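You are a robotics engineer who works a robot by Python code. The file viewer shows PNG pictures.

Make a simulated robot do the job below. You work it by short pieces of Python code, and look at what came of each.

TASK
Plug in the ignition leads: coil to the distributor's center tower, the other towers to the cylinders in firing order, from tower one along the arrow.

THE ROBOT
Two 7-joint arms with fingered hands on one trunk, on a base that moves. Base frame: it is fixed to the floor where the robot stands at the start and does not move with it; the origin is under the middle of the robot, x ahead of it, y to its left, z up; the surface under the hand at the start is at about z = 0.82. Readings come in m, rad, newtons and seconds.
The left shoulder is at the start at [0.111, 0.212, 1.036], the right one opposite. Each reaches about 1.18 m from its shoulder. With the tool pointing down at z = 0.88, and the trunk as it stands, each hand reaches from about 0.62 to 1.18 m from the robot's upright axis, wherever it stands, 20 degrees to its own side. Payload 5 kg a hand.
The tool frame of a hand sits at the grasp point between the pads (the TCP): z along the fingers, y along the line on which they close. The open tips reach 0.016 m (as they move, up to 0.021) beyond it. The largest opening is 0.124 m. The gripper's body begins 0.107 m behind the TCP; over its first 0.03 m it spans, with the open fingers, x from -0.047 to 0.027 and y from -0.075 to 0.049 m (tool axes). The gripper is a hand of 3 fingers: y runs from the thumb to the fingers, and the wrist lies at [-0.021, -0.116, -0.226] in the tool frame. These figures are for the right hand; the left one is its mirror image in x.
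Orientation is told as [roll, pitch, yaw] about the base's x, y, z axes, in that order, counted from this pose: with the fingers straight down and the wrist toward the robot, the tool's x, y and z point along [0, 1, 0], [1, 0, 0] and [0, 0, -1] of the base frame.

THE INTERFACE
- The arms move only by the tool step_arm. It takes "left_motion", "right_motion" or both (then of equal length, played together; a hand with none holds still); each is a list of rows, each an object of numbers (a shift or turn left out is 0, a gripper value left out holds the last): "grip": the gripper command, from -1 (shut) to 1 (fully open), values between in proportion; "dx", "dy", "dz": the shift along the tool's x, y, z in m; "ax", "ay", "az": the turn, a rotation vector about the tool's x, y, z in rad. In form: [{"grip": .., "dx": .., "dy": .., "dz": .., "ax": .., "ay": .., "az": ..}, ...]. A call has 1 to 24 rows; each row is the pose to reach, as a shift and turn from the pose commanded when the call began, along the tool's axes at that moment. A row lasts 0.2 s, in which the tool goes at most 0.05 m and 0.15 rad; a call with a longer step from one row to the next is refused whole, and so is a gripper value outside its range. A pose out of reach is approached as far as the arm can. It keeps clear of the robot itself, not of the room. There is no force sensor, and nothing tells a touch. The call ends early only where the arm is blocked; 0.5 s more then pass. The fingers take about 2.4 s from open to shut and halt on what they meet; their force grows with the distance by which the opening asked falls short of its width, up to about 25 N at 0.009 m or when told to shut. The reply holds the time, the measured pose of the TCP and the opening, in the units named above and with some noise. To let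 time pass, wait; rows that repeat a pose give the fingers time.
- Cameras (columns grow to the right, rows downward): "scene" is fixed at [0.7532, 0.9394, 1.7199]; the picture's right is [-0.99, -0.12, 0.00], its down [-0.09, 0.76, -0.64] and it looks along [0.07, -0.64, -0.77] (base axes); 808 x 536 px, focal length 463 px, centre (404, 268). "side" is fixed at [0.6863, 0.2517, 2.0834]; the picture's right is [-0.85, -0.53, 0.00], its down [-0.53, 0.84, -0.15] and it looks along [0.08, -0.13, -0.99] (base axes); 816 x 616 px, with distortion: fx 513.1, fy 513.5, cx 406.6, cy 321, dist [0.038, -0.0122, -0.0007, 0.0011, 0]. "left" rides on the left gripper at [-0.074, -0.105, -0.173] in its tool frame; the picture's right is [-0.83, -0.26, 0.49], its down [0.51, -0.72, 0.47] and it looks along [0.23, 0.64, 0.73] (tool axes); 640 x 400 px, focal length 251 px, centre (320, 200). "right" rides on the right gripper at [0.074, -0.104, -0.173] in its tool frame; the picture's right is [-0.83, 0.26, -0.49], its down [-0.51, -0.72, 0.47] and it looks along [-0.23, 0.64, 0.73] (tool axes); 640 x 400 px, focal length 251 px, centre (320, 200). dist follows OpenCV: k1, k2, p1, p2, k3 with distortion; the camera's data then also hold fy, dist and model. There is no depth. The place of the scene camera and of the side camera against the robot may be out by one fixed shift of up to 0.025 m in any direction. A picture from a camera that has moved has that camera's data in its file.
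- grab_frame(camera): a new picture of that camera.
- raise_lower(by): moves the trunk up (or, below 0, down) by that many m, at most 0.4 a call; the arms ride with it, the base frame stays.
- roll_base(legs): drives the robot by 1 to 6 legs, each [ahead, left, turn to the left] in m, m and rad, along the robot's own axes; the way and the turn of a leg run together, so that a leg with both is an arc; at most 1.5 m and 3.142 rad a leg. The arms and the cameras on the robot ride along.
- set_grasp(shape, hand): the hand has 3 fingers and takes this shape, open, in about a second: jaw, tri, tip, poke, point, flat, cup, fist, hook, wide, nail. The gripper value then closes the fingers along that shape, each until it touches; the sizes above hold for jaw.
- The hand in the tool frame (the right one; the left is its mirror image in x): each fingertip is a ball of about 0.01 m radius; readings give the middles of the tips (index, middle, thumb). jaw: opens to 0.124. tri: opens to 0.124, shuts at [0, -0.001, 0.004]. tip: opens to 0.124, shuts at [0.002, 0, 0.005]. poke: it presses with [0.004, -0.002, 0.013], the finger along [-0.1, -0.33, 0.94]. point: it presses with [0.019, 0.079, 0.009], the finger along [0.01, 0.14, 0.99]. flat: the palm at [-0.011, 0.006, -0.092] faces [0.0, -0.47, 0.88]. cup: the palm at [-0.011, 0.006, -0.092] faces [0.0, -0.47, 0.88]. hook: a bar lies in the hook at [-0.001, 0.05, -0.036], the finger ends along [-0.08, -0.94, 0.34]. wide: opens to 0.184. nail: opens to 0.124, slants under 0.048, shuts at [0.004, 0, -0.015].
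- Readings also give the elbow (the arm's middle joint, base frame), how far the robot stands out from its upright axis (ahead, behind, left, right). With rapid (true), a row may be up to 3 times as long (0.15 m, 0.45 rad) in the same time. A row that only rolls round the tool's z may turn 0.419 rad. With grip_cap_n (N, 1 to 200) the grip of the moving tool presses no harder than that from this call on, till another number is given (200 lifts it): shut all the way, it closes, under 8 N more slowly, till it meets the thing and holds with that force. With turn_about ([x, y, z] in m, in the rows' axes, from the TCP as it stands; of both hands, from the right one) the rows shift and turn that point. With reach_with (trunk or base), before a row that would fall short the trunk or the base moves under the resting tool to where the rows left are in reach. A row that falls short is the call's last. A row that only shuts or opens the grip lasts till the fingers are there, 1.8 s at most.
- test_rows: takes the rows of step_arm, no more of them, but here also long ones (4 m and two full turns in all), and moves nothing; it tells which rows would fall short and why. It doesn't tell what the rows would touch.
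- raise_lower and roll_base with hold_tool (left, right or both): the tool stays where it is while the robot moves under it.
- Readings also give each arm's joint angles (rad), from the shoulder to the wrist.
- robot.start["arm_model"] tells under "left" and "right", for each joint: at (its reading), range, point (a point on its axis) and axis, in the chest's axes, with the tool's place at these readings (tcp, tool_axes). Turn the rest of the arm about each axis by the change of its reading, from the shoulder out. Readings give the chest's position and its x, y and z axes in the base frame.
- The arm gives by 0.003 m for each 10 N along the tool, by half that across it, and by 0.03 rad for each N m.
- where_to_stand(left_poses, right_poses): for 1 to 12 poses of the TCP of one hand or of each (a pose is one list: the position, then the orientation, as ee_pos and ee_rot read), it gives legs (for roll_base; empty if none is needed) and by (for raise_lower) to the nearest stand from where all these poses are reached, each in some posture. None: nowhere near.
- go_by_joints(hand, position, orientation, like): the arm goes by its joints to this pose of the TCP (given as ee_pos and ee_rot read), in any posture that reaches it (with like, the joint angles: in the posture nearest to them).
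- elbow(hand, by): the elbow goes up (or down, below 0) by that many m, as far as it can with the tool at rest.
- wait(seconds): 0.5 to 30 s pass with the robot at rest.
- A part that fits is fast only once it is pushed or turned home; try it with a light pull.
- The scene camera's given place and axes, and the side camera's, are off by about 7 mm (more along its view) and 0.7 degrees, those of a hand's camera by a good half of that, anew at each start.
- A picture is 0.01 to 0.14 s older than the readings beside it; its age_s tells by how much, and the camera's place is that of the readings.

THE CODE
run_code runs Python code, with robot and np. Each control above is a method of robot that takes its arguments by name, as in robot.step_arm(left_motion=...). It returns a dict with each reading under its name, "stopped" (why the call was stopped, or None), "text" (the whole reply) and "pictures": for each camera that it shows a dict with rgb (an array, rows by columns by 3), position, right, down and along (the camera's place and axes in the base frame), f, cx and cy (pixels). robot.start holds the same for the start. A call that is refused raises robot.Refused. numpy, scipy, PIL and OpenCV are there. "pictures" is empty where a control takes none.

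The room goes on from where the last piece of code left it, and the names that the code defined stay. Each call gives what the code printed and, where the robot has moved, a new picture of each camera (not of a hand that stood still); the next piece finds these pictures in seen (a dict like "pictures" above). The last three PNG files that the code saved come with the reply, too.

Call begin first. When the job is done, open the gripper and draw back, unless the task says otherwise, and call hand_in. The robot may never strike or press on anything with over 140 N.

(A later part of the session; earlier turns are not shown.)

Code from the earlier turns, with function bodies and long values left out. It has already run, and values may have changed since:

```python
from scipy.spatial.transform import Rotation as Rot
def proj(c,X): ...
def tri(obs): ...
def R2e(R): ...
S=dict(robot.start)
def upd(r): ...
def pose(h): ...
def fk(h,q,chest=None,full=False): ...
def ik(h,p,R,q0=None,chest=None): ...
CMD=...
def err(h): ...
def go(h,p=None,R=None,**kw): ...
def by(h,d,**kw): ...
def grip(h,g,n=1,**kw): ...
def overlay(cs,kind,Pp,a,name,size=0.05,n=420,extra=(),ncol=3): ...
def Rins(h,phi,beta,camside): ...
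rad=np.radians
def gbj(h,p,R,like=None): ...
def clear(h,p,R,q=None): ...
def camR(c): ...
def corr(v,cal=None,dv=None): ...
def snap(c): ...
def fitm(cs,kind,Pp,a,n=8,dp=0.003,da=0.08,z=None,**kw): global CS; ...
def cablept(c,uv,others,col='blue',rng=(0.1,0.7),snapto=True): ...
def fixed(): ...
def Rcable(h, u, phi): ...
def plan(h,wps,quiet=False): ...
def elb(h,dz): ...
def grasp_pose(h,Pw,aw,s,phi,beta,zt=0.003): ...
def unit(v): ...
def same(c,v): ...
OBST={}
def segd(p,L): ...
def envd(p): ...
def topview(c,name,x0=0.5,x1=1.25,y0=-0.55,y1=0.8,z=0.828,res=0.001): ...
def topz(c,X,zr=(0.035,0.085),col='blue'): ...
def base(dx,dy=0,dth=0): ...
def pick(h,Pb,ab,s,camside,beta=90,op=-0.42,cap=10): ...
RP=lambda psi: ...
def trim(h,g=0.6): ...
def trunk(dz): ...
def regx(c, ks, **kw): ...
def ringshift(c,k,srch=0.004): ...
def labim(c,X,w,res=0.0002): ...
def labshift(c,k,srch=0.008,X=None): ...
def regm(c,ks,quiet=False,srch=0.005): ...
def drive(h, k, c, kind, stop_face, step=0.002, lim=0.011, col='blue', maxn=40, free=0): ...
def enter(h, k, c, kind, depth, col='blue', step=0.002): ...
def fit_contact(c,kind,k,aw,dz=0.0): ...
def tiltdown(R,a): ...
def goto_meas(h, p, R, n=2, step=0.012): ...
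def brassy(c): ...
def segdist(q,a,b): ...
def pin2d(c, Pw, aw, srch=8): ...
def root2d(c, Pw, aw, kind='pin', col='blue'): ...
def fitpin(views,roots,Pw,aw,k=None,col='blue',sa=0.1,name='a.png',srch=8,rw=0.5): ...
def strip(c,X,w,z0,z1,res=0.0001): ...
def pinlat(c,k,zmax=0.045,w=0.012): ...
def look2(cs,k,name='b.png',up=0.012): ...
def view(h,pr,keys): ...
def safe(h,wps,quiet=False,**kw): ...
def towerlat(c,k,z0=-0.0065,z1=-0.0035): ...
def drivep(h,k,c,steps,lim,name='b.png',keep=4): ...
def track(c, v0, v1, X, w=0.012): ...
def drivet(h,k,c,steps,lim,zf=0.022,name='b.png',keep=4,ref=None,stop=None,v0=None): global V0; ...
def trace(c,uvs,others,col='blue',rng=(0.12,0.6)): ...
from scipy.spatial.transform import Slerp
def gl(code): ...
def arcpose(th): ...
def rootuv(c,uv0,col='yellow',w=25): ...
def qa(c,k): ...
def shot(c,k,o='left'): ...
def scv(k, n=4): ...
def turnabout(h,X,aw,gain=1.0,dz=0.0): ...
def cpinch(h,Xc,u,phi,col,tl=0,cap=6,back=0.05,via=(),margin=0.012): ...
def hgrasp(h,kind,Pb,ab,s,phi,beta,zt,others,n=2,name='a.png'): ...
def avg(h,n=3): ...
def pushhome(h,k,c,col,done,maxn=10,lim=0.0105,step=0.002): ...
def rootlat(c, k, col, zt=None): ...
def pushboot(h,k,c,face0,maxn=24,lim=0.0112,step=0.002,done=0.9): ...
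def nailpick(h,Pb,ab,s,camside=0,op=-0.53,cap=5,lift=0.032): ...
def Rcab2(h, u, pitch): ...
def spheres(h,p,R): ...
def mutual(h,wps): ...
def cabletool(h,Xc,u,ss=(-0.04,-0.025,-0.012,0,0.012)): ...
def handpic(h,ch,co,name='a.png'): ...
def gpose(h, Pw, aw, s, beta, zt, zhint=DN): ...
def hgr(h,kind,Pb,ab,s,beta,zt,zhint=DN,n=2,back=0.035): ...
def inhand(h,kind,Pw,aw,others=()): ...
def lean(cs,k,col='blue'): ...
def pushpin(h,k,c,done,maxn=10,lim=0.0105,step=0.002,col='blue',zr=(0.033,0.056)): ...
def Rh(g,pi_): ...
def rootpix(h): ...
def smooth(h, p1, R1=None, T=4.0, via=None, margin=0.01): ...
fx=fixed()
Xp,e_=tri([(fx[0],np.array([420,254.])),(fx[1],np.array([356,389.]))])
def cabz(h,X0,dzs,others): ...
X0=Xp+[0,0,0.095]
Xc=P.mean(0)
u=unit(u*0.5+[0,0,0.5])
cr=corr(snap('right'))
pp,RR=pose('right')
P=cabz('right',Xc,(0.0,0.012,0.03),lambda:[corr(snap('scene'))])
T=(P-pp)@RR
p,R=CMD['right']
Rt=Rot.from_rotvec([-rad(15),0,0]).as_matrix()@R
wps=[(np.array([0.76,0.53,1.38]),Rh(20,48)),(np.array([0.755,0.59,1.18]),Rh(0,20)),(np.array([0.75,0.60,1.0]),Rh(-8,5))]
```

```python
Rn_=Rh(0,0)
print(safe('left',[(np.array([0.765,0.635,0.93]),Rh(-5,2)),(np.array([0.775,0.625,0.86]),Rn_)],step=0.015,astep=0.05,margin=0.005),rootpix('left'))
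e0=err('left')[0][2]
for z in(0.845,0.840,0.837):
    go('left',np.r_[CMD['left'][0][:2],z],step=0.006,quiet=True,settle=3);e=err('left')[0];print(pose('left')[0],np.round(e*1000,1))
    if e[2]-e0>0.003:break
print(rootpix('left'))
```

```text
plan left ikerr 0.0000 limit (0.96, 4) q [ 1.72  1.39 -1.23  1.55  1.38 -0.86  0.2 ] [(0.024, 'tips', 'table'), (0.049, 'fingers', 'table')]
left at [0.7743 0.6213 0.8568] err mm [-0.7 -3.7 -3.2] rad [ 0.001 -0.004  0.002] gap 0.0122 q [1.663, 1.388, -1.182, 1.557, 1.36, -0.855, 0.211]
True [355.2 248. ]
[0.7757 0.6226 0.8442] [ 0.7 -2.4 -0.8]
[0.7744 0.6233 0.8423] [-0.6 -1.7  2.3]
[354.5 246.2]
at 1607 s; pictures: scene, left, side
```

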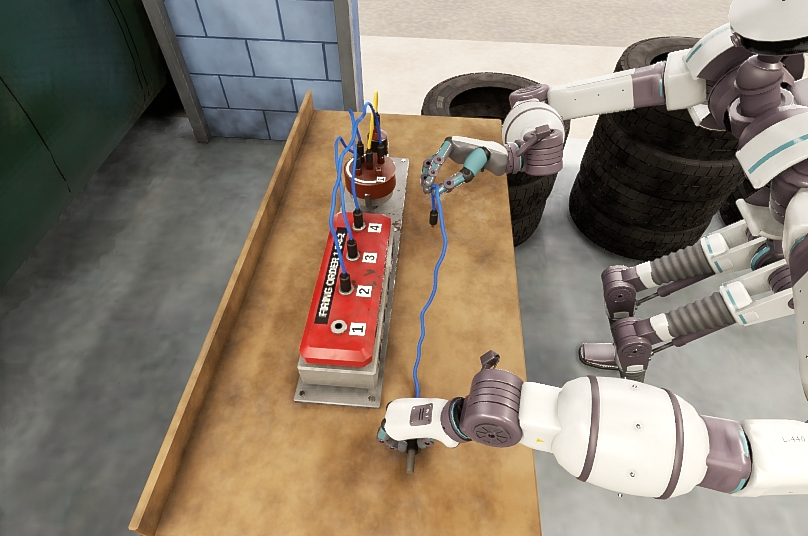

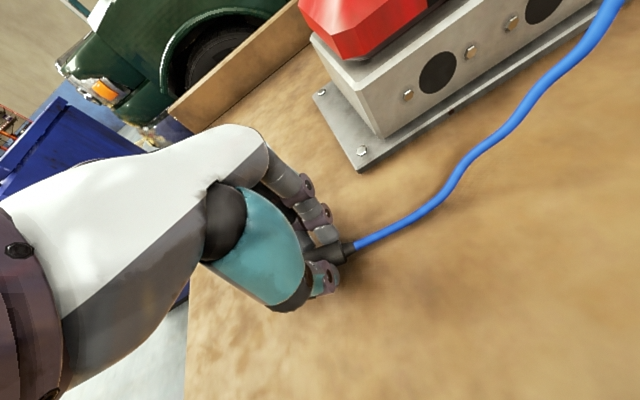

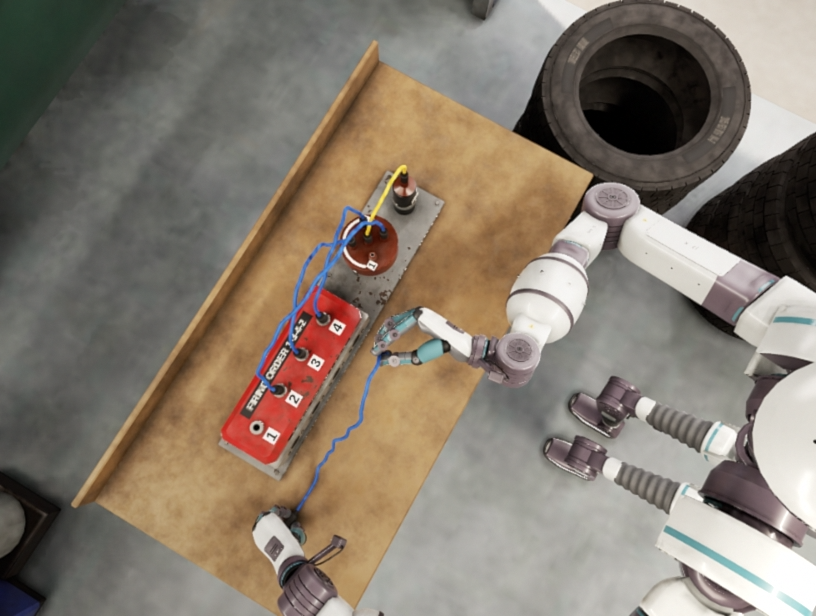

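```python
grip('left',-0.4,2)
by('left',[0,0,0.06],step=0.015,quiet=True)
Rl=Rins('left',rad(-45),rad(70),0)
print(safe('left',[(np.array([0.73,0.58,1.02]),Rn_),(np.array([0.68,0.42,1.08]),Slerp([0,1],Rot.from_matrix([Rn_,Rl]))(0.6).as_matrix())]))
p,R=CMD['right'];Rt=Rot.from_rotvec([0,0,rad(20)]).as_matrix()@R;Rt=Rot.from_rotvec([rad(5),0,0]).as_matrix()@Rt
print(safe('right',[(np.array([0.795,0.11,1.115]),Rt)],step=0.012,astep=0.04,margin=0.005),S['right_elbow'])
```

```text
left gap 0.037 [[-0.0121, 0.027, 0.0048], [0.0122, 0.0275, 0.0055], [0.0001, -0.0305, 0.004]] None
plan left ikerr 0.0000 limit (0.32, 4) q [ 1.78  1.7  -1.11  2.19  1.24 -0.67  1.4 ] [(0.071, 'fingers', 'engine'), (0.081, 'knuckle', 'engine')]
left at [0.6773 0.4186 1.0799] err mm [-2.7 -1.4 -0.1] rad [-0.    -0.    -0.002] gap 0.0371 q [1.726, 1.71, -1.051, 2.201, 1.25, -0.665, 1.403]
True
plan right ikerr 0.0000 limit (0.44, 4) q [ 1.69  0.66 -1.14  2.06  0.18 -0.71  2.44] [(0.074, 'forearm', 'table'), (0.086, 'fingers', 'cableB')]
right at [0.7947 0.1084 1.1177] err mm [-0.3 -1.6  2.7] rad [-0.001 -0.002 -0.005] gap 0.0001 q [1.679, 0.653, -1.129, 2.056, 0.185, -0.714, 2.421]
True [0.4688, -0.4755, 0.9946]
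at 1618 s; pictures: scene, right, left, side
```

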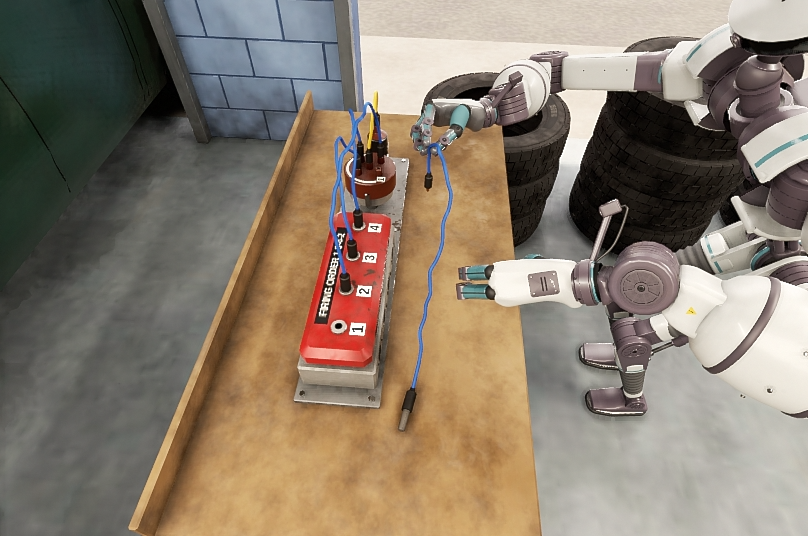

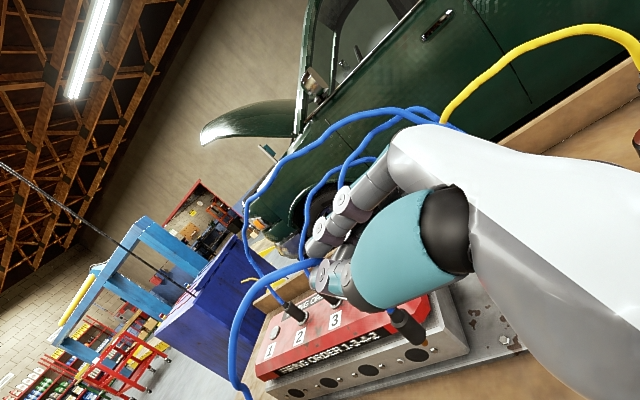

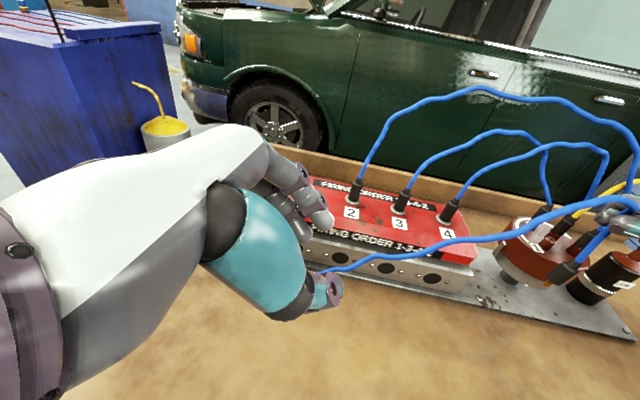

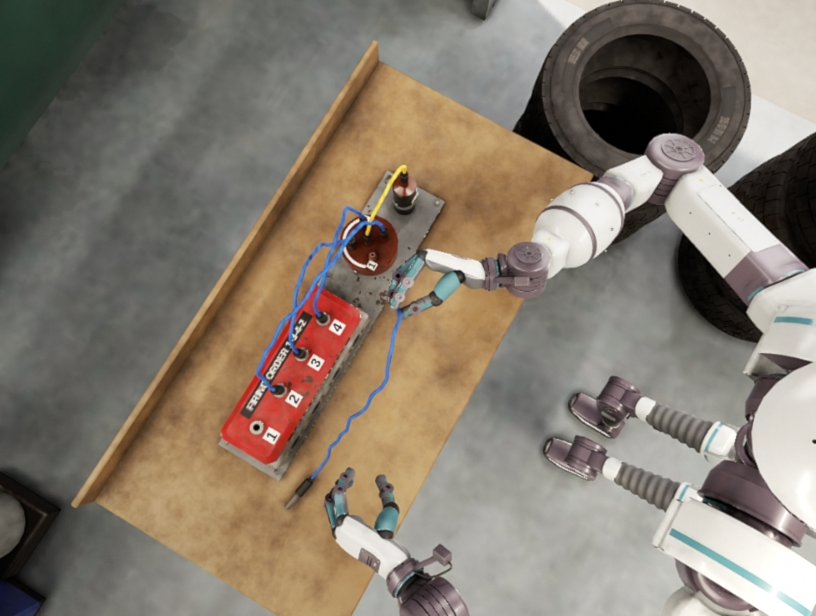

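```python
cl=corr(avg('left'));cr=corr(avg('right'));fx=fixed()
Xr,e1=tri([(fx[0],np.array([429,174.])),(cr,np.array([392,310.])),(cl,np.array([577,263.]))]);Xf,e2=tri([(fx[0],np.array([428,188.])),(cr,np.array([420,340.])),(cl,np.array([554,279.]))]);print(Xr,e1,Xf,e2)
P4,a4=fitm([cr,cl,dict(fx[0],free=0.002)],'pin',Xf,unit(Xf-Xr),n=8,dp=0.002,da=0.08)
overlay(CS,'pin',P4,a4,'a.png',0.06)
LA=trace(fx[1],[(398,318),(393,340),(388,365),(384,384),(368,403),(352,420),(335,445),(318,472)],[fx[0]],rng=(0.85,1.35))
OBST['A']=LA
for ph in(-20,-30,-40):
    p,R=grasp_pose('left',P4,a4,0.0165,rad(ph),rad(83),zt=0.002)
    wps=[(np.array([0.655,0.25,1.04]),R),(p-R[:,2]*0.06,R),(p,R)]
    print(ph,mutual('left',wps),end=' ');plan('left',wps)
```

```text
[0.7901 0.1063 1.0437] [array([-0.6, -0.9]), array([-0.2,  2.1]), array([-0.6,  0.5])] [0.7892 0.1077 1.005 ] [array([-0.1, -1. ]), array([-2.1, -2.7]), array([-1.5,  2.7])]
score 103.8 pin P [0.792  0.1061 1.0064] a [ 0.0102  0.0033 -0.9999] sd mm [0.2 0.2 0.3] [0.008 0.008 0.01 ] off [[2.1, 0.7, -0.6]]
(398, 318) [0.7785 0.1307 1.1362] -3.7
(393, 340) [0.7651 0.1746 1.1452] -2.4
(388, 365) [0.7497 0.216  1.1253] -2.4
(384, 384) [0.7467 0.2463 0.982 ] -3.2
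(368, 403) [0.7485 0.296  1.052 ] -2.9
(352, 420) [0.7636 0.3448 1.0017] -2.7
(335, 445) [0.7745 0.4189 0.8896] -2.8
(318, 472) [0.7603 0.4538 1.0692] -2.5
-20 (0.057, 'cam', 'wrist') plan left ikerr 0.0372 limit (0.0, 4) q [ 1.61  0.73 -1.32  2.23 -0.31 -1.73  2.94] [(0.027, 'fingers', 'cableA'), (0.028, 'knuckle', 'cableA')]
-30 (0.059, 'tips', 'tips') plan left ikerr 0.0324 limit (0.0, 4) q [ 1.52  0.82 -1.21  2.26 -0.29 -1.47  2.89] [(0.011, 'fingers', 'cableA'), (0.012, 'knuckle', 'cableA')]
-40 (0.059, 'tips', 'tips') plan left ikerr 0.0164 limit (0.0, 4) q [ 1.21  0.79 -0.84  2.26 -0.23 -1.16  2.64] [(-0.008, 'knuckle', 'cableA'), (-0.005, 'fingers', 'cableA')]
at 1619 s; pictures: a.png
```

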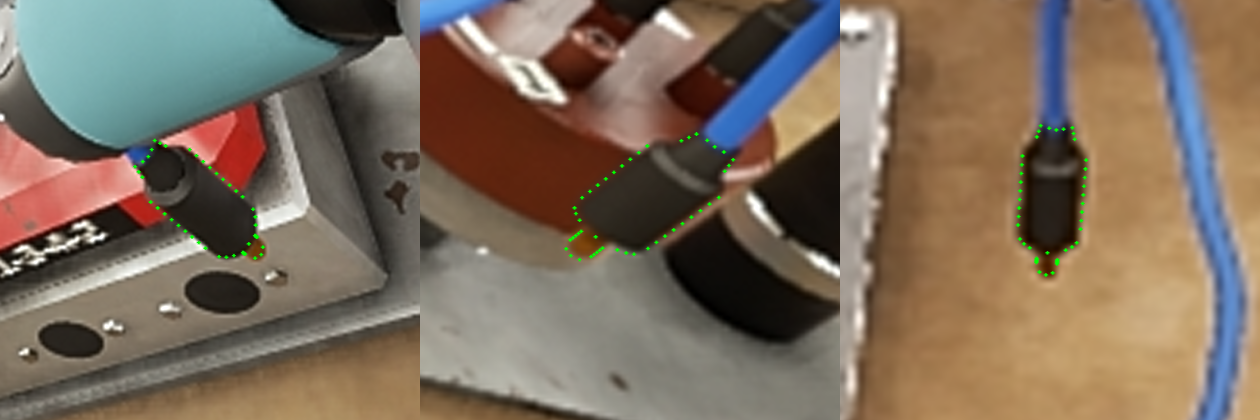

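```python
LA=trace(cl,[(600,203),(560,214),(520,232),(470,240),(420,250),(370,258),(335,269)],[fx[1],fx[0]],rng=(0.15,0.6))
OBST['A']=np.vstack([[[0.79,0.115,1.125]],LA,[[0.78,0.50,0.83]]])
p,R=grasp_pose('left',P4,a4,0.0165,rad(-30),rad(83),zt=0.002)
for v in([(0.65,0.33,1.05,-65,70),(0.68,0.19,1.03,-55,78)],[(0.64,0.33,1.02,-65,65),(0.69,0.17,1.02,-48,75)],[(0.64,0.30,1.03,-70,60),(0.70,0.16,1.02,-45,72)]):
    wps=[(np.array(x[:3]),Rins('left',rad(x[3]),rad(x[4]),0)) for x in v]+[(p-R[:,2]*0.035,R),(p,R)]
    print(mutual('left',wps),end=' ');plan('left',wps)
```

```text
(600, 203) [0.7617 0.1809 1.143 ] -5.5
(560, 214) [0.7511 0.2118 1.1285] -5.4
(520, 232) [0.7402 0.2379 1.1052] -5.0
(470, 240) [0.7446 0.2684 1.0782] -4.1
(420, 250) [0.7472 0.3042 1.039 ] -4.4
(370, 258) [0.7667 0.3496 0.9892] -4.3
(335, 269) [0.7679 0.3876 0.9465] -3.2
(0.059, 'tips', 'tips') plan left ikerr 0.0000 limit (0.0, 7) q [ 1.65  0.84 -1.37  2.26 -0.26 -1.5   2.99] [(0.03, 'fingers', 'cableA'), (0.036, 'knuckle', 'cableA')]
(0.059, 'tips', 'tips') plan left ikerr 0.0000 limit (0.0, 7) q [ 1.67  0.84 -1.38  2.26 -0.25 -1.5   3.  ] [(0.035, 'fingers', 'cableA'), (0.043, 'knuckle', 'cableA')]
(0.059, 'tips', 'tips') plan left ikerr 0.0000 limit (0.03, 4) q [ 1.63  0.84 -1.34  2.26 -0.26 -1.5   2.97] [(0.031, 'fingers', 'cableA'), (0.04, 'knuckle', 'cableA')]
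at 1619 s; pictures: none, as the robot has not moved
```

```python
print(S['left_elbow']);elb('left',-0.15)
v=[(0.645,0.33,1.03,-65,66),(0.69,0.175,1.025,-50,76)]
wps=[(np.array(x[:3]),Rins('left',rad(x[3]),rad(x[4]),0)) for x in v]+[(p-R[:,2]*0.04,R)]
plan('left',wps+[(p,R)]);print(mutual('left',wps))
print(safe('left',wps,step=0.02,astep=0.07),S['left_elbow'])
```

```text
[0.0771, 0.6889, 1.1875]
elbow None [0.0933, 0.6876, 1.1184] [2.902, 1.714, -2.126, 2.199, 1.236, -0.822, 1.323] [-2.1 -1.8  0.1]
plan left ikerr 0.0000 limit (0.0, 1) q [ 1.67  0.84 -1.38  2.26 -0.25 -1.51  3.  ] [(0.03, 'fingers', 'cableA'), (0.04, 'knuckle', 'cableA')]
(0.063, 'tips', 'tips')
plan left ikerr 0.0000 limit (0.0, 1) q [ 1.66  0.91 -1.38  2.35 -0.26 -1.53  3.  ] [(0.03, 'fingers', 'cableA'), (0.04, 'knuckle', 'cableA')]
NOT MOVED every row is in reach
left fingertips at the last pose, as now bent (base frame): [[0.775, 0.147, 1.039], [0.772, 0.148, 1.015], [0.744, 0.098, 1.026]]
False [0.0933, 0.6876, 1.1184]
at 1625 s; pictures: scene, side
```

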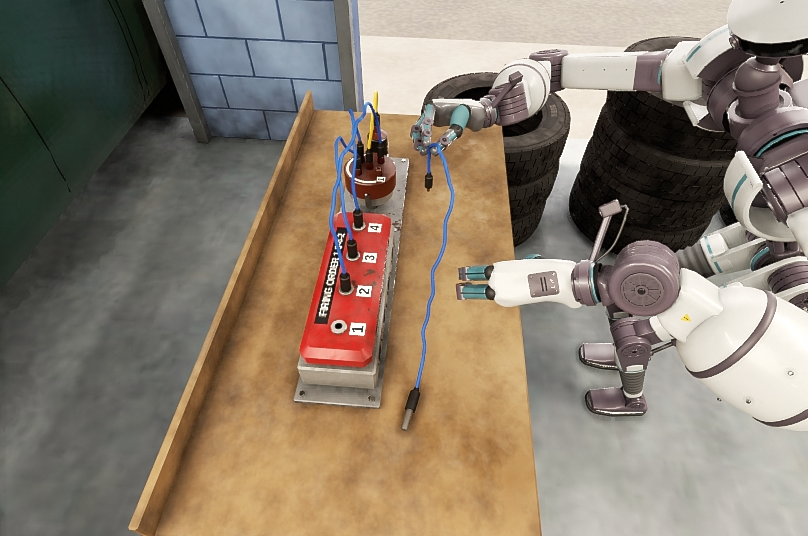

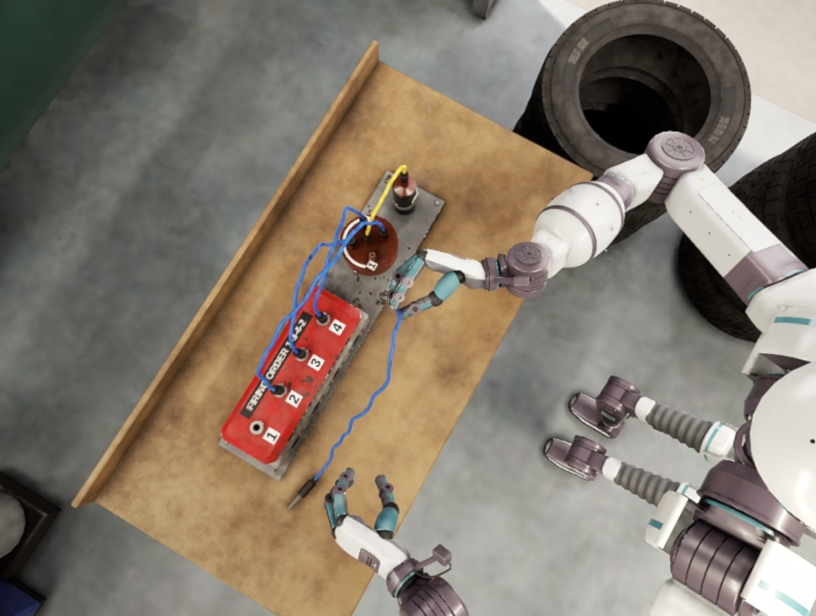

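```python
q0=np.array(S['left_joint angles'])
pg=np.array([0.68,0.47,1.12]);Rg=Rins('left',rad(-55),rad(66),0)
q1,e1,e2=ik('left',pg,Rg,np.array([0.7,1.4,0.0,2.1,1.3,-0.4,1.4]));print(np.round(q1,2),e1,e2)
for s in np.linspace(0,1,7):
    q=q0+(q1-q0)*s;o=fk('left',q,full=True);print(np.round(o[0],3),np.round(o[2][3],3),clear('left',o[0],o[1],q)[0])
```

```text
[ 0.36  1.09  0.66  2.12  1.33 -0.91  1.31] 4.814383566561171e-06 1.8343734733379613e-06
[0.678 0.42  1.08 ] [0.092 0.69  1.119] (0.116, 'tips', 'cableA')
[0.694 0.395 1.117] [0.123 0.692 1.162] (0.109, 'tips', 'cableA')
[0.712 0.341 1.14 ] [0.171 0.688 1.167] (0.079, 'tips', 'cableA')
[0.723 0.297 1.152] [0.21  0.68  1.132] (0.054, 'tips', 'cableA')
[0.726 0.295 1.155] [0.216 0.671 1.07 ] (0.055, 'tips', 'cableA')
[0.717 0.355 1.145] [0.177 0.66  1.002] (0.09, 'tips', 'cableA')
[0.68 0.47 1.12] [0.093 0.647 0.957] (0.172, 'tips', 'cableA')
at 1625 s; pictures: none, as the robot has not moved
```

```python
elb('left',0.065)
if S['left_joint angles'][0]<2.4:
    ok=safe('left',[wps[0],(np.array([0.68,0.21,1.03]),Rins('left',rad(-56),rad(70),0))],step=0.02,astep=0.07);print(ok,S['left_elbow'])
    plan('left',[(p-R[:,2]*0.04,R),(p,R)])
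```

```text
elbow None [0.0933, 0.6876, 1.1184] [2.901, 1.714, -2.126, 2.199, 1.236, -0.82, 1.323] [-2.2 -1.8  0.1]
at 1628 s; pictures: scene, side
```

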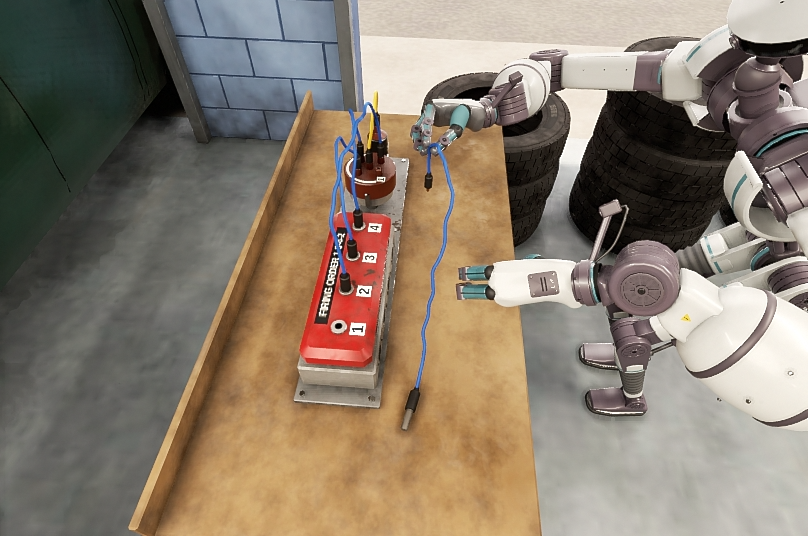

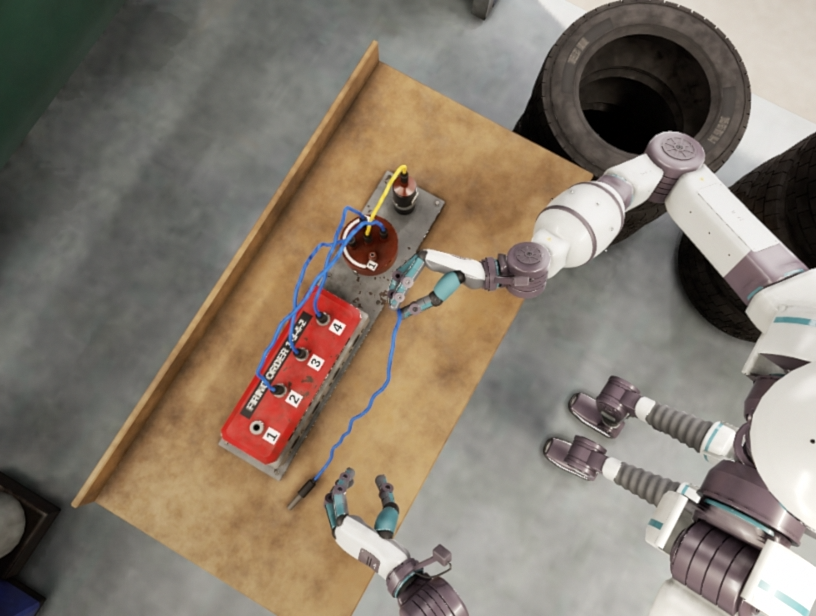

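```python
B_=spheres('right',*pose('right'))
for pg,g0 in(([0.76,0.62,1.15],[1.2,1.3,-0.5,1.8,1.3,-0.3,1.2]),([0.80,0.66,1.18],[1.3,1.3,-0.5,1.7,1.3,-0.3,1.0]),([0.78,0.60,1.20],[1.3,1.3,-0.5,1.8,1.0,-0.6,1.0])):
    for Rg in(Rins('left',rad(-40),rad(50),0),Rh(-15,25)):
        q1,e1,e2=ik('left',np.array(pg),Rg,np.array(g0));m=9;mm=9;tr=[]
        for s in np.linspace(0,1,11):
            q=q0+(q1-q0)*s;o=fk('left',q,full=True);m=min(m,clear('left',o[0],o[1],q)[0][0]);tr.append(o[0])
            mm=min(mm,min(np.linalg.norm(c-c2)-r-r2 for c,r,n in spheres('left',o[0],o[1]) for c2,r2,n2 in B_))
        print(pg,np.round(R2e(Rg),2),np.round(q1,2),round(e1,4),m,round(mm,3),np.round(np.min(tr,0),2),np.round(np.max(tr,0),2))
```

```text
[0.76, 0.62, 1.15] [-0.87  0.    0.87] [ 1.22  1.69 -0.49  1.79  1.38 -0.72  1.48] 0.0 0.117 0.297 [0.68 0.42 1.08] [0.76 0.62 1.15]
[0.76, 0.62, 1.15] [-0.29 -0.42  0.12] [ 1.27  1.6  -0.44  1.69  1.66 -0.73  0.25] 0.0 0.117 0.297 [0.68 0.42 1.08] [0.76 0.62 1.15]
[0.8, 0.66, 1.18] [-0.87  0.    0.87] [ 1.42  1.48 -0.47  1.6   1.35 -0.94  1.28] 0.0 0.117 0.297 [0.68 0.42 1.08] [0.8  0.66 1.18]
[0.8, 0.66, 1.18] [-0.29 -0.42  0.12] [ 1.51  1.39 -0.45  1.48  1.57 -0.96  0.13] 0.0 0.117 0.297 [0.68 0.42 1.08] [0.8  0.66 1.19]
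[0.78, 0.6, 1.2] [-0.87  0.    0.87] [ 1.38  1.51 -0.41  1.76  1.29 -0.99  1.45] 0.0 0.117 0.297 [0.68 0.42 1.08] [0.78 0.6  1.2 ]
[0.78, 0.6, 1.2] [-0.29 -0.42  0.12] [ 1.45  1.42 -0.38  1.65  1.49 -0.98  0.31] 0.0 0.117 0.297 [0.68 0.42 1.08] [0.78 0.6  1.2 ]
at 1628 s; pictures: none, as the robot has not moved
```

```python
r=gbj('left',np.array([0.80,0.66,1.18]),Rh(-15,25),like=[1.45,1.35,-0.35,1.48,1.57,-0.96,0.13])
if S['left_joint angles'][1]<1.5 and S['left_joint angles'][0]<1.9:
    elb('left',-0.14)
v=[(0.69,0.48,1.09,-55,55),(0.645,0.33,1.03,-65,66),(0.69,0.175,1.025,-50,76)]
wps=[(np.array(x[:3]),Rins('left',rad(x[3]),rad(x[4]),0)) for x in v]+[(p-R[:,2]*0.04,R)]
plan('left',wps+[(p,R)]);print(mutual('left',wps))
```

```text
None [0.7991, 0.66, 1.1795] [1.438, 1.354, -0.337, 1.473, 1.529, -1.011, 0.126] [0.2126, 0.6751, 1.1099]
elbow None [0.3872, 0.5545, 0.9731] [1.461, 0.764, 0.377, 1.477, 0.897, -1.607, -0.105] [-0.9  1.  -1.3]
plan left ikerr 0.0000 limit (0.0, 2) q [ 0.74 -0.4  -0.01  2.26 -0.29 -0.91  1.29] [(0.03, 'fingers', 'cableA'), (0.04, 'knuckle', 'cableA')]
(0.063, 'tips', 'tips')
at 1636 s; pictures: scene, left, side
```

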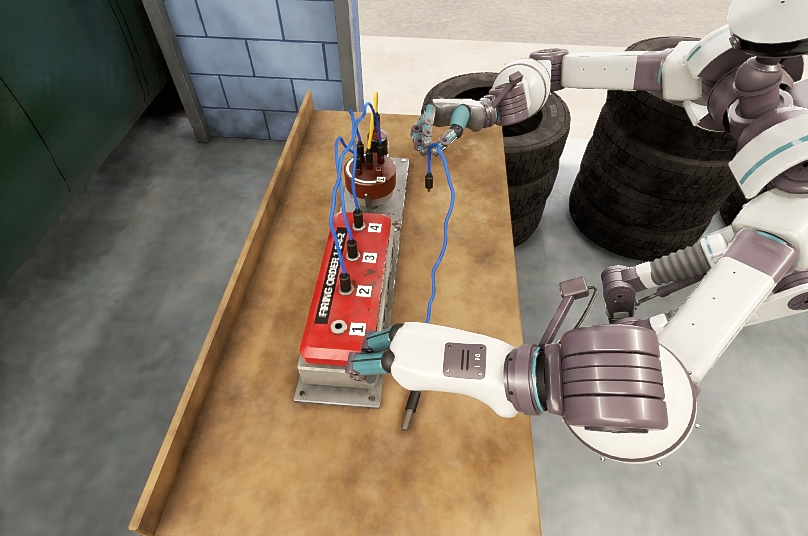

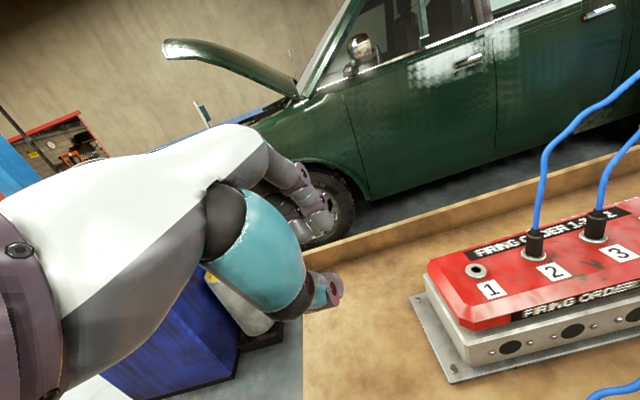

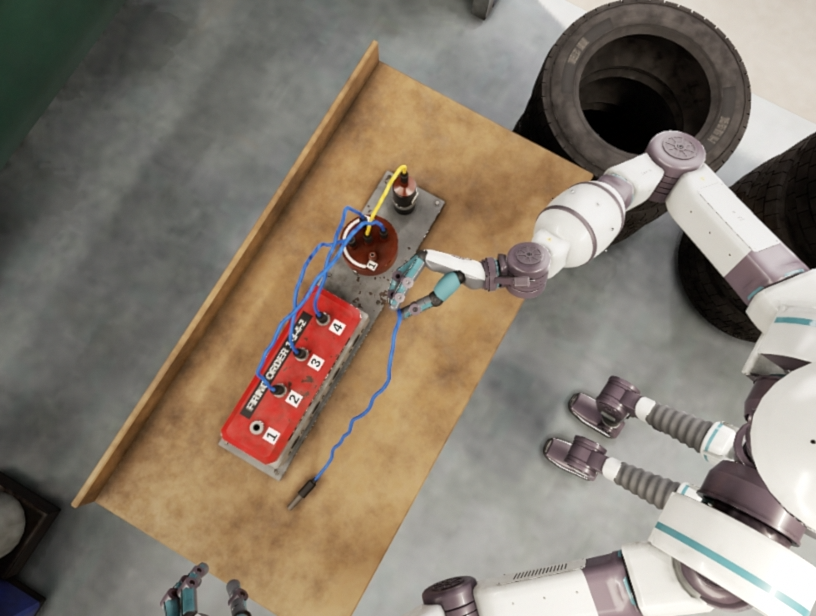

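```python
elb('left',0.095)
d,bad,lm=plan('left',wps+[(p,R)])
if lm>0.04:
    print(safe('left',wps,step=0.025,astep=0.08),S['left_elbow'])
    cl=corr(avg('left'));cr=corr(avg('right'))
    P4,a4=fitm([cr,cl],'pin',P4,a4,n=6,dp=0.002,da=0.04);overlay(CS,'pin',P4,a4,'a.png',0.06)
```

```text
elbow None [0.2444, 0.6587, 1.0642] [1.332, 1.222, -0.077, 1.477, 1.382, -1.152, 0.106] [ 0.5 -0.4  0.6]
plan left ikerr 0.0000 limit (0.04, 4) q [ 0.77 -0.11 -0.17  2.26 -0.38 -1.01  1.65] [(0.03, 'fingers', 'cableA'), (0.04, 'knuckle', 'cableA')]
at 1639 s; pictures: scene, side
```

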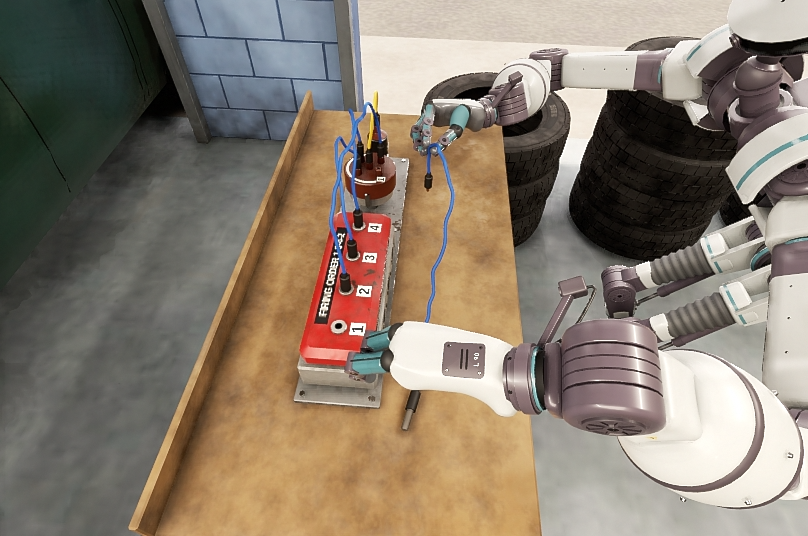

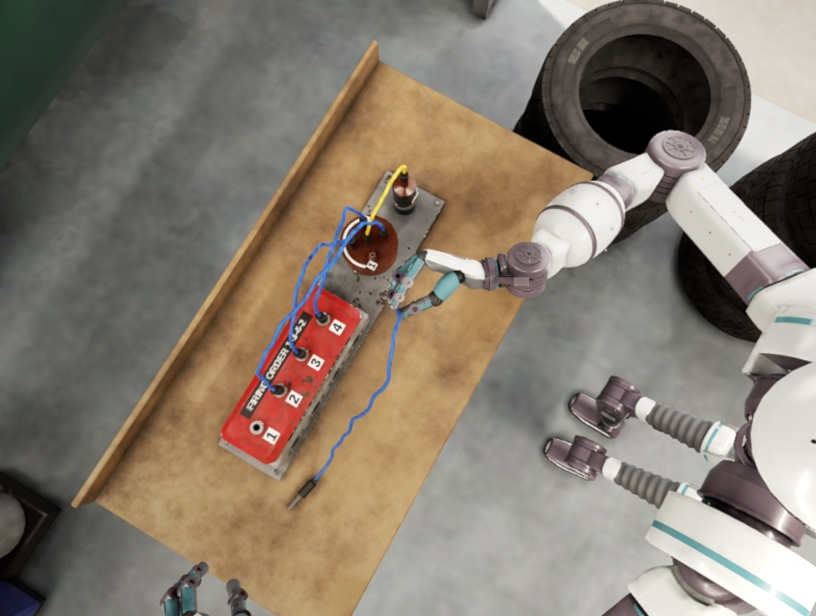

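```python
v=[(0.69,0.48,1.09,-55,55),(0.652,0.33,1.02,-68,62),(0.70,0.17,1.02,-52,70)]
wps=[(np.array(x[:3]),Rins('left',rad(x[3]),rad(x[4]),0)) for x in v]+[(p-R[:,2]*0.04,R)]
print(mutual('left',wps))
if safe('left',wps,step=0.025,astep=0.08):
    print(S['left_elbow'])
    cl=corr(avg('left'));cr=corr(avg('right'))
    P4,a4=fitm([cr,cl],'pin',P4,a4,n=6,dp=0.002,da=0.04);overlay(CS,'pin',P4,a4,'a.png',0.06)
```

```text
(0.063, 'tips', 'tips')
plan left ikerr 0.0000 limit (0.07, 4) q [ 0.74 -0.01 -0.19  2.35 -0.36 -1.07  1.73] [(0.021, 'fingers', 'cableA'), (0.028, 'knuckle', 'cableA')]
left at [0.7559 0.1263 1.0283] err mm [ 0.2 -0.5  0.6] rad [ 0.002  0.001 -0.004] gap 0.0371 q [0.792, 0.202, -0.305, 2.353, -0.379, -1.162, 1.958]
[0.2472, 0.2985, 0.7084]
score 52.5 pin P [0.7904 0.1055 1.0077] a [ 0.0105  0.017  -0.9998] sd mm [0.3 0.2 0.4] [0.01  0.008 0.01 ] off []
at 1648 s; pictures: scene, left, side, a.png
```

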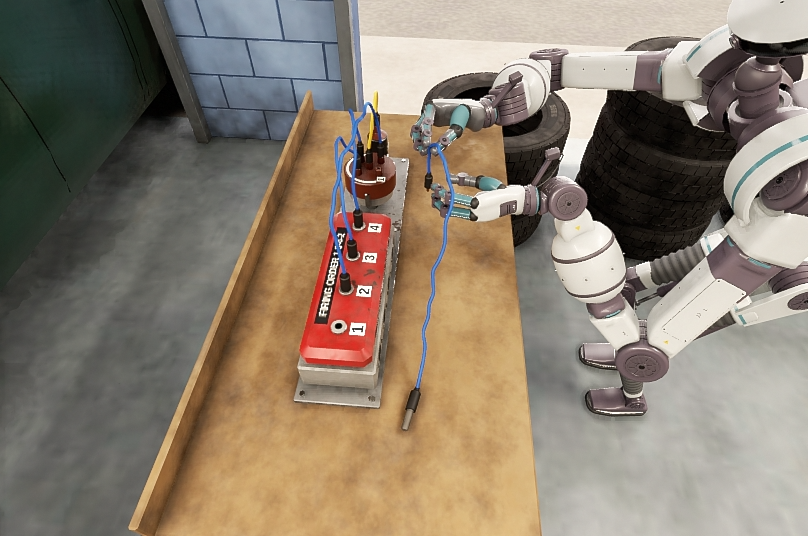

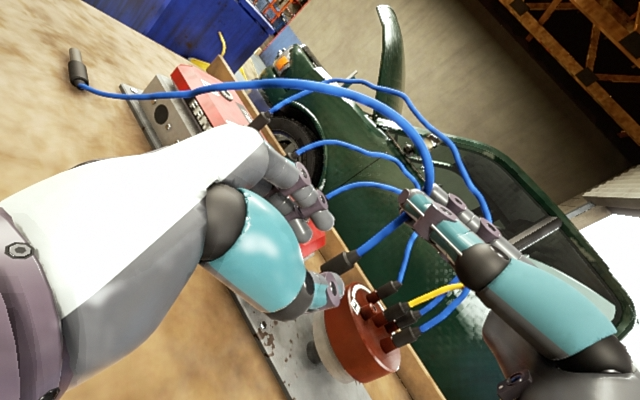

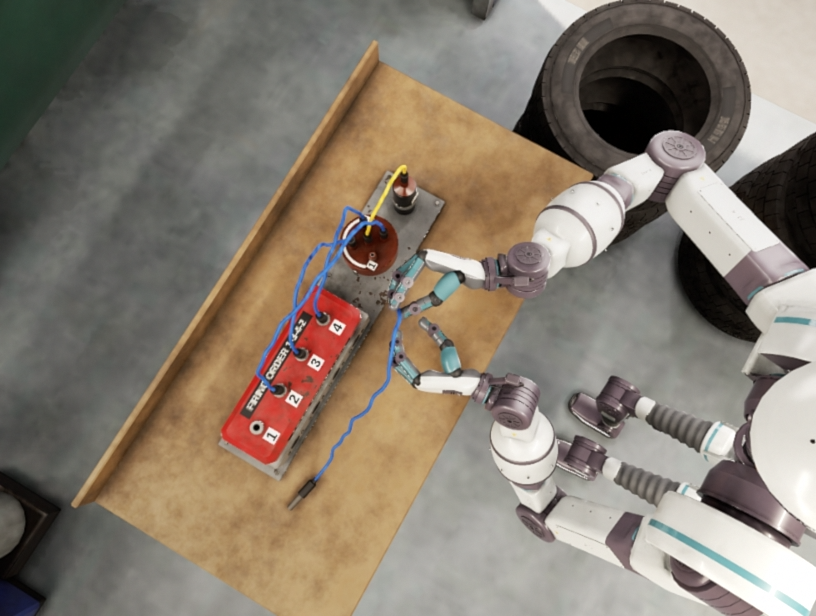

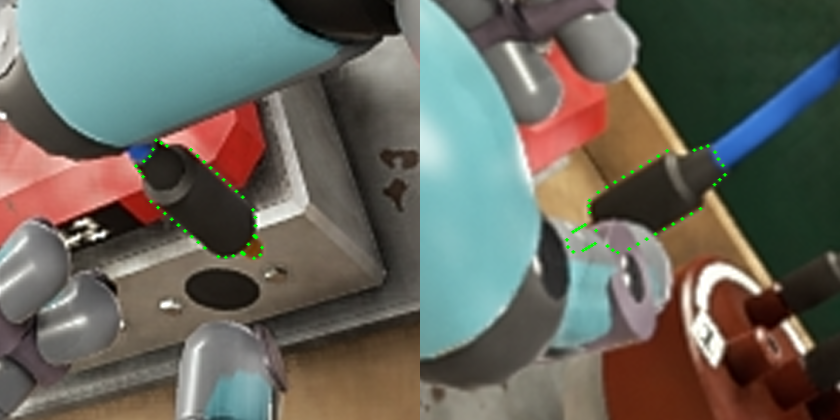

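```python
elb('left',0.15)
P5,a5,e=hgr('left','pin',P4,a4,0.0165,83,0.002,zhint=np.array([np.cos(rad(-30)),np.sin(rad(-30)),0]),back=0.03)
```

```text
elbow None [0.3339, 0.5135, 0.8621] [1.154, 0.733, -0.806, 2.351, -0.347, -1.403, 2.606] [ 0.5 -0.4  0.1]
mutual (0.057, 'tips', 'tips')
plan left ikerr 0.0000 limit (0.18, 4) q [ 1.2   0.67 -0.83  2.26 -0.36 -1.39  2.58] [(0.047, 'knuckle', 'cableA'), (0.066, 'fingers', 'cableA')]
left at [0.7881 0.1057 1.0242] err mm [-0.1 -0.8 -0.2] rad [-0.004  0.001 -0.003] gap 0.0371 q [1.196, 0.667, -0.824, 2.264, -0.356, -1.382, 2.581]
score 49.0 pin P [0.7928 0.1055 1.0052] a [ 0.0095  0.0195 -0.9998] sd mm [1.5 0.3 0.7] [0.015 0.011 0.01 ] off [[0.5, -1.8, -0.2]]
in tool [0.0183 0.0019 0.0066] [0.993 0.006 0.119] off mm [2.  1.9 2.6]
score 53.7 pin P [0.7925 0.1048 1.0052] a [ 0.0126  0.0158 -0.9998] sd mm [1.4 0.2 0.7] [0.014 0.01  0.01 ] off [[0.4, -2.1, -0.5]]
in tool [ 0.0156 -0.0001  0.0051] [0.992 0.004 0.123] off mm [-0.7 -0.1  1.1]
at 1654 s; pictures: scene, left, side, a.png
```

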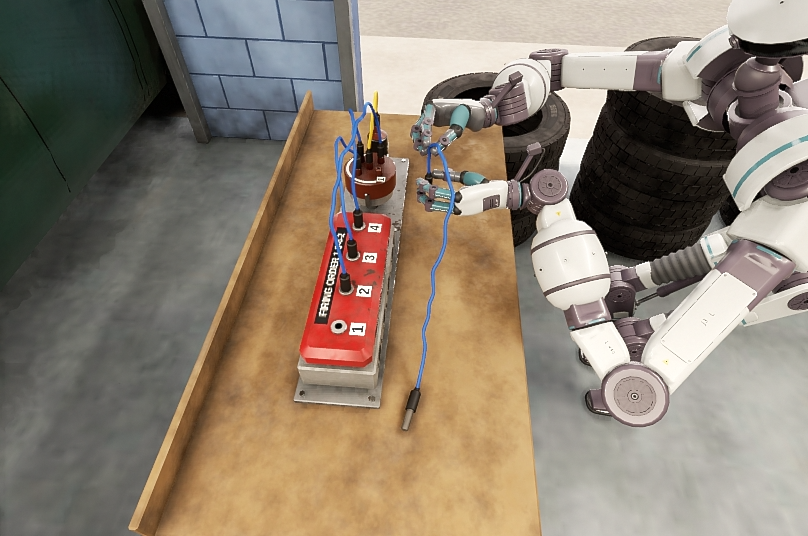

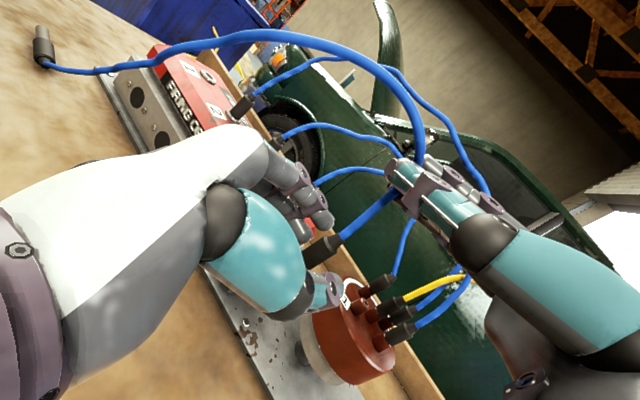

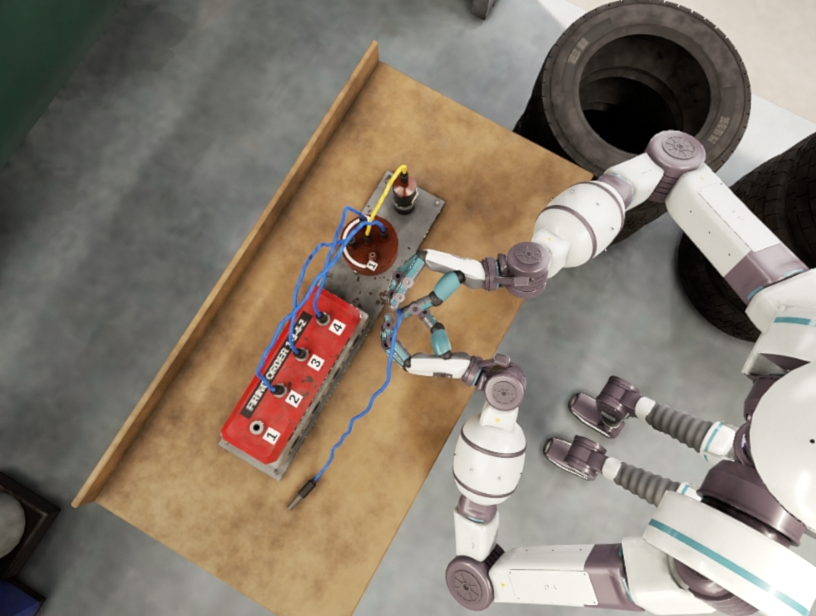

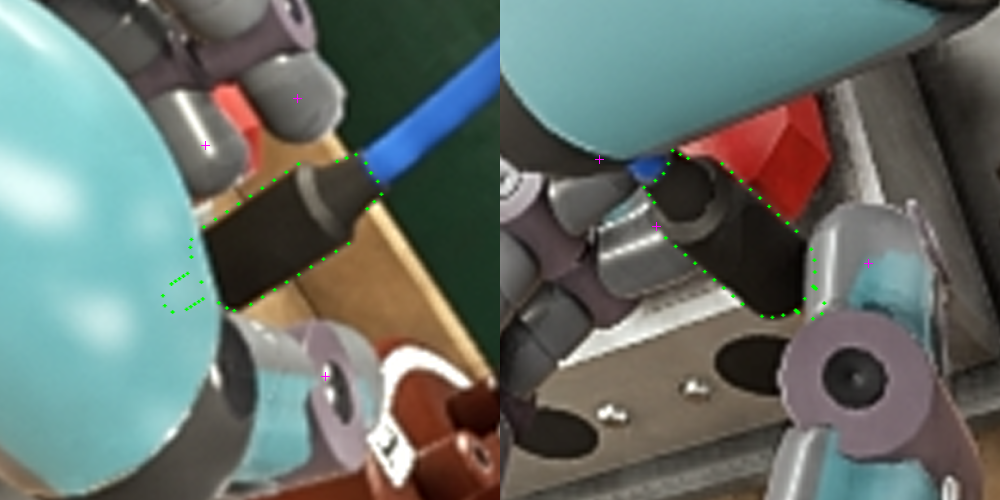

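```python
by('left',CMD['left'][1]@np.array([-0.0004,0,0.001]),quiet=True)
grip('left',-1,3,grip_cap_n=18)
pt,at=inhand('left','pin',P5,a5,[dict(corr(avg('right',2)),free=0.0015)])
if S['left_finger_gap']>0.008:
    grip('right',-0.42,2)
    p,R=CMD['right'];wps=[(p-R[:,2]*0.05,R),(p-R[:,2]*0.16+[-0.01,0,0.01],R)];print(mutual('right',wps))
    print(safe('right',wps,step=0.015,margin=-0.05))
    pp,RR=pose('left');pt,at=inhand('left','pin',pp+RR@pt,RR@at,[dict(corr(avg('right',2)),free=0.0015)])
```

```text
left gap 0.0099 [[-0.0134, 0.012, 0.0053], [0.0124, 0.0117, 0.0042], [0.0008, -0.0188, 0.0024]] None
score 29.8 pin P [0.7906 0.1012 1.0057] a [ 0.0284 -0.0066 -0.9996] sd mm [1.6 0.4 0.8] [0.02  0.015 0.01 ] off [[0.8, -2.6, -0.9]]
in tool [ 0.0157 -0.0038  0.0046] [ 0.989 -0.005  0.148] gap 0.0099
right gap 0.0371 [[0.0117, 0.0274, 0.0054], [-0.0124, 0.0277, 0.0045], [0.0005, -0.0291, 0.0025]] None
(0.061, 'tips', 'tips')
plan right ikerr 0.0000 limit (0.27, 4) q [ 1.72  1.05 -1.11  2.24  0.36 -0.55  2.45] [(0.007, 'tips', 'cableA'), (0.045, 'fingers', 'cableA')]
right at [ 0.7442 -0.0442  1.155 ] err mm [ 2.5 -2.3  4.7] rad [ 0.001 -0.001 -0.003] gap 0.0371 q [1.703, 1.037, -1.077, 2.238, 0.377, -0.553, 2.423]
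True
score 37.0 pin P [0.7886 0.1006 1.0047] a [-0.0272 -0.0226 -0.9994] sd mm [1.4 0.4 0.7] [0.016 0.014 0.01 ] off [[0.2, -1.5, -1.2]]
in tool [ 0.0167 -0.0052  0.0034] [ 0.993 -0.047  0.108] gap 0.0092
at 1663 s; pictures: scene, right, left, side, a.png
```

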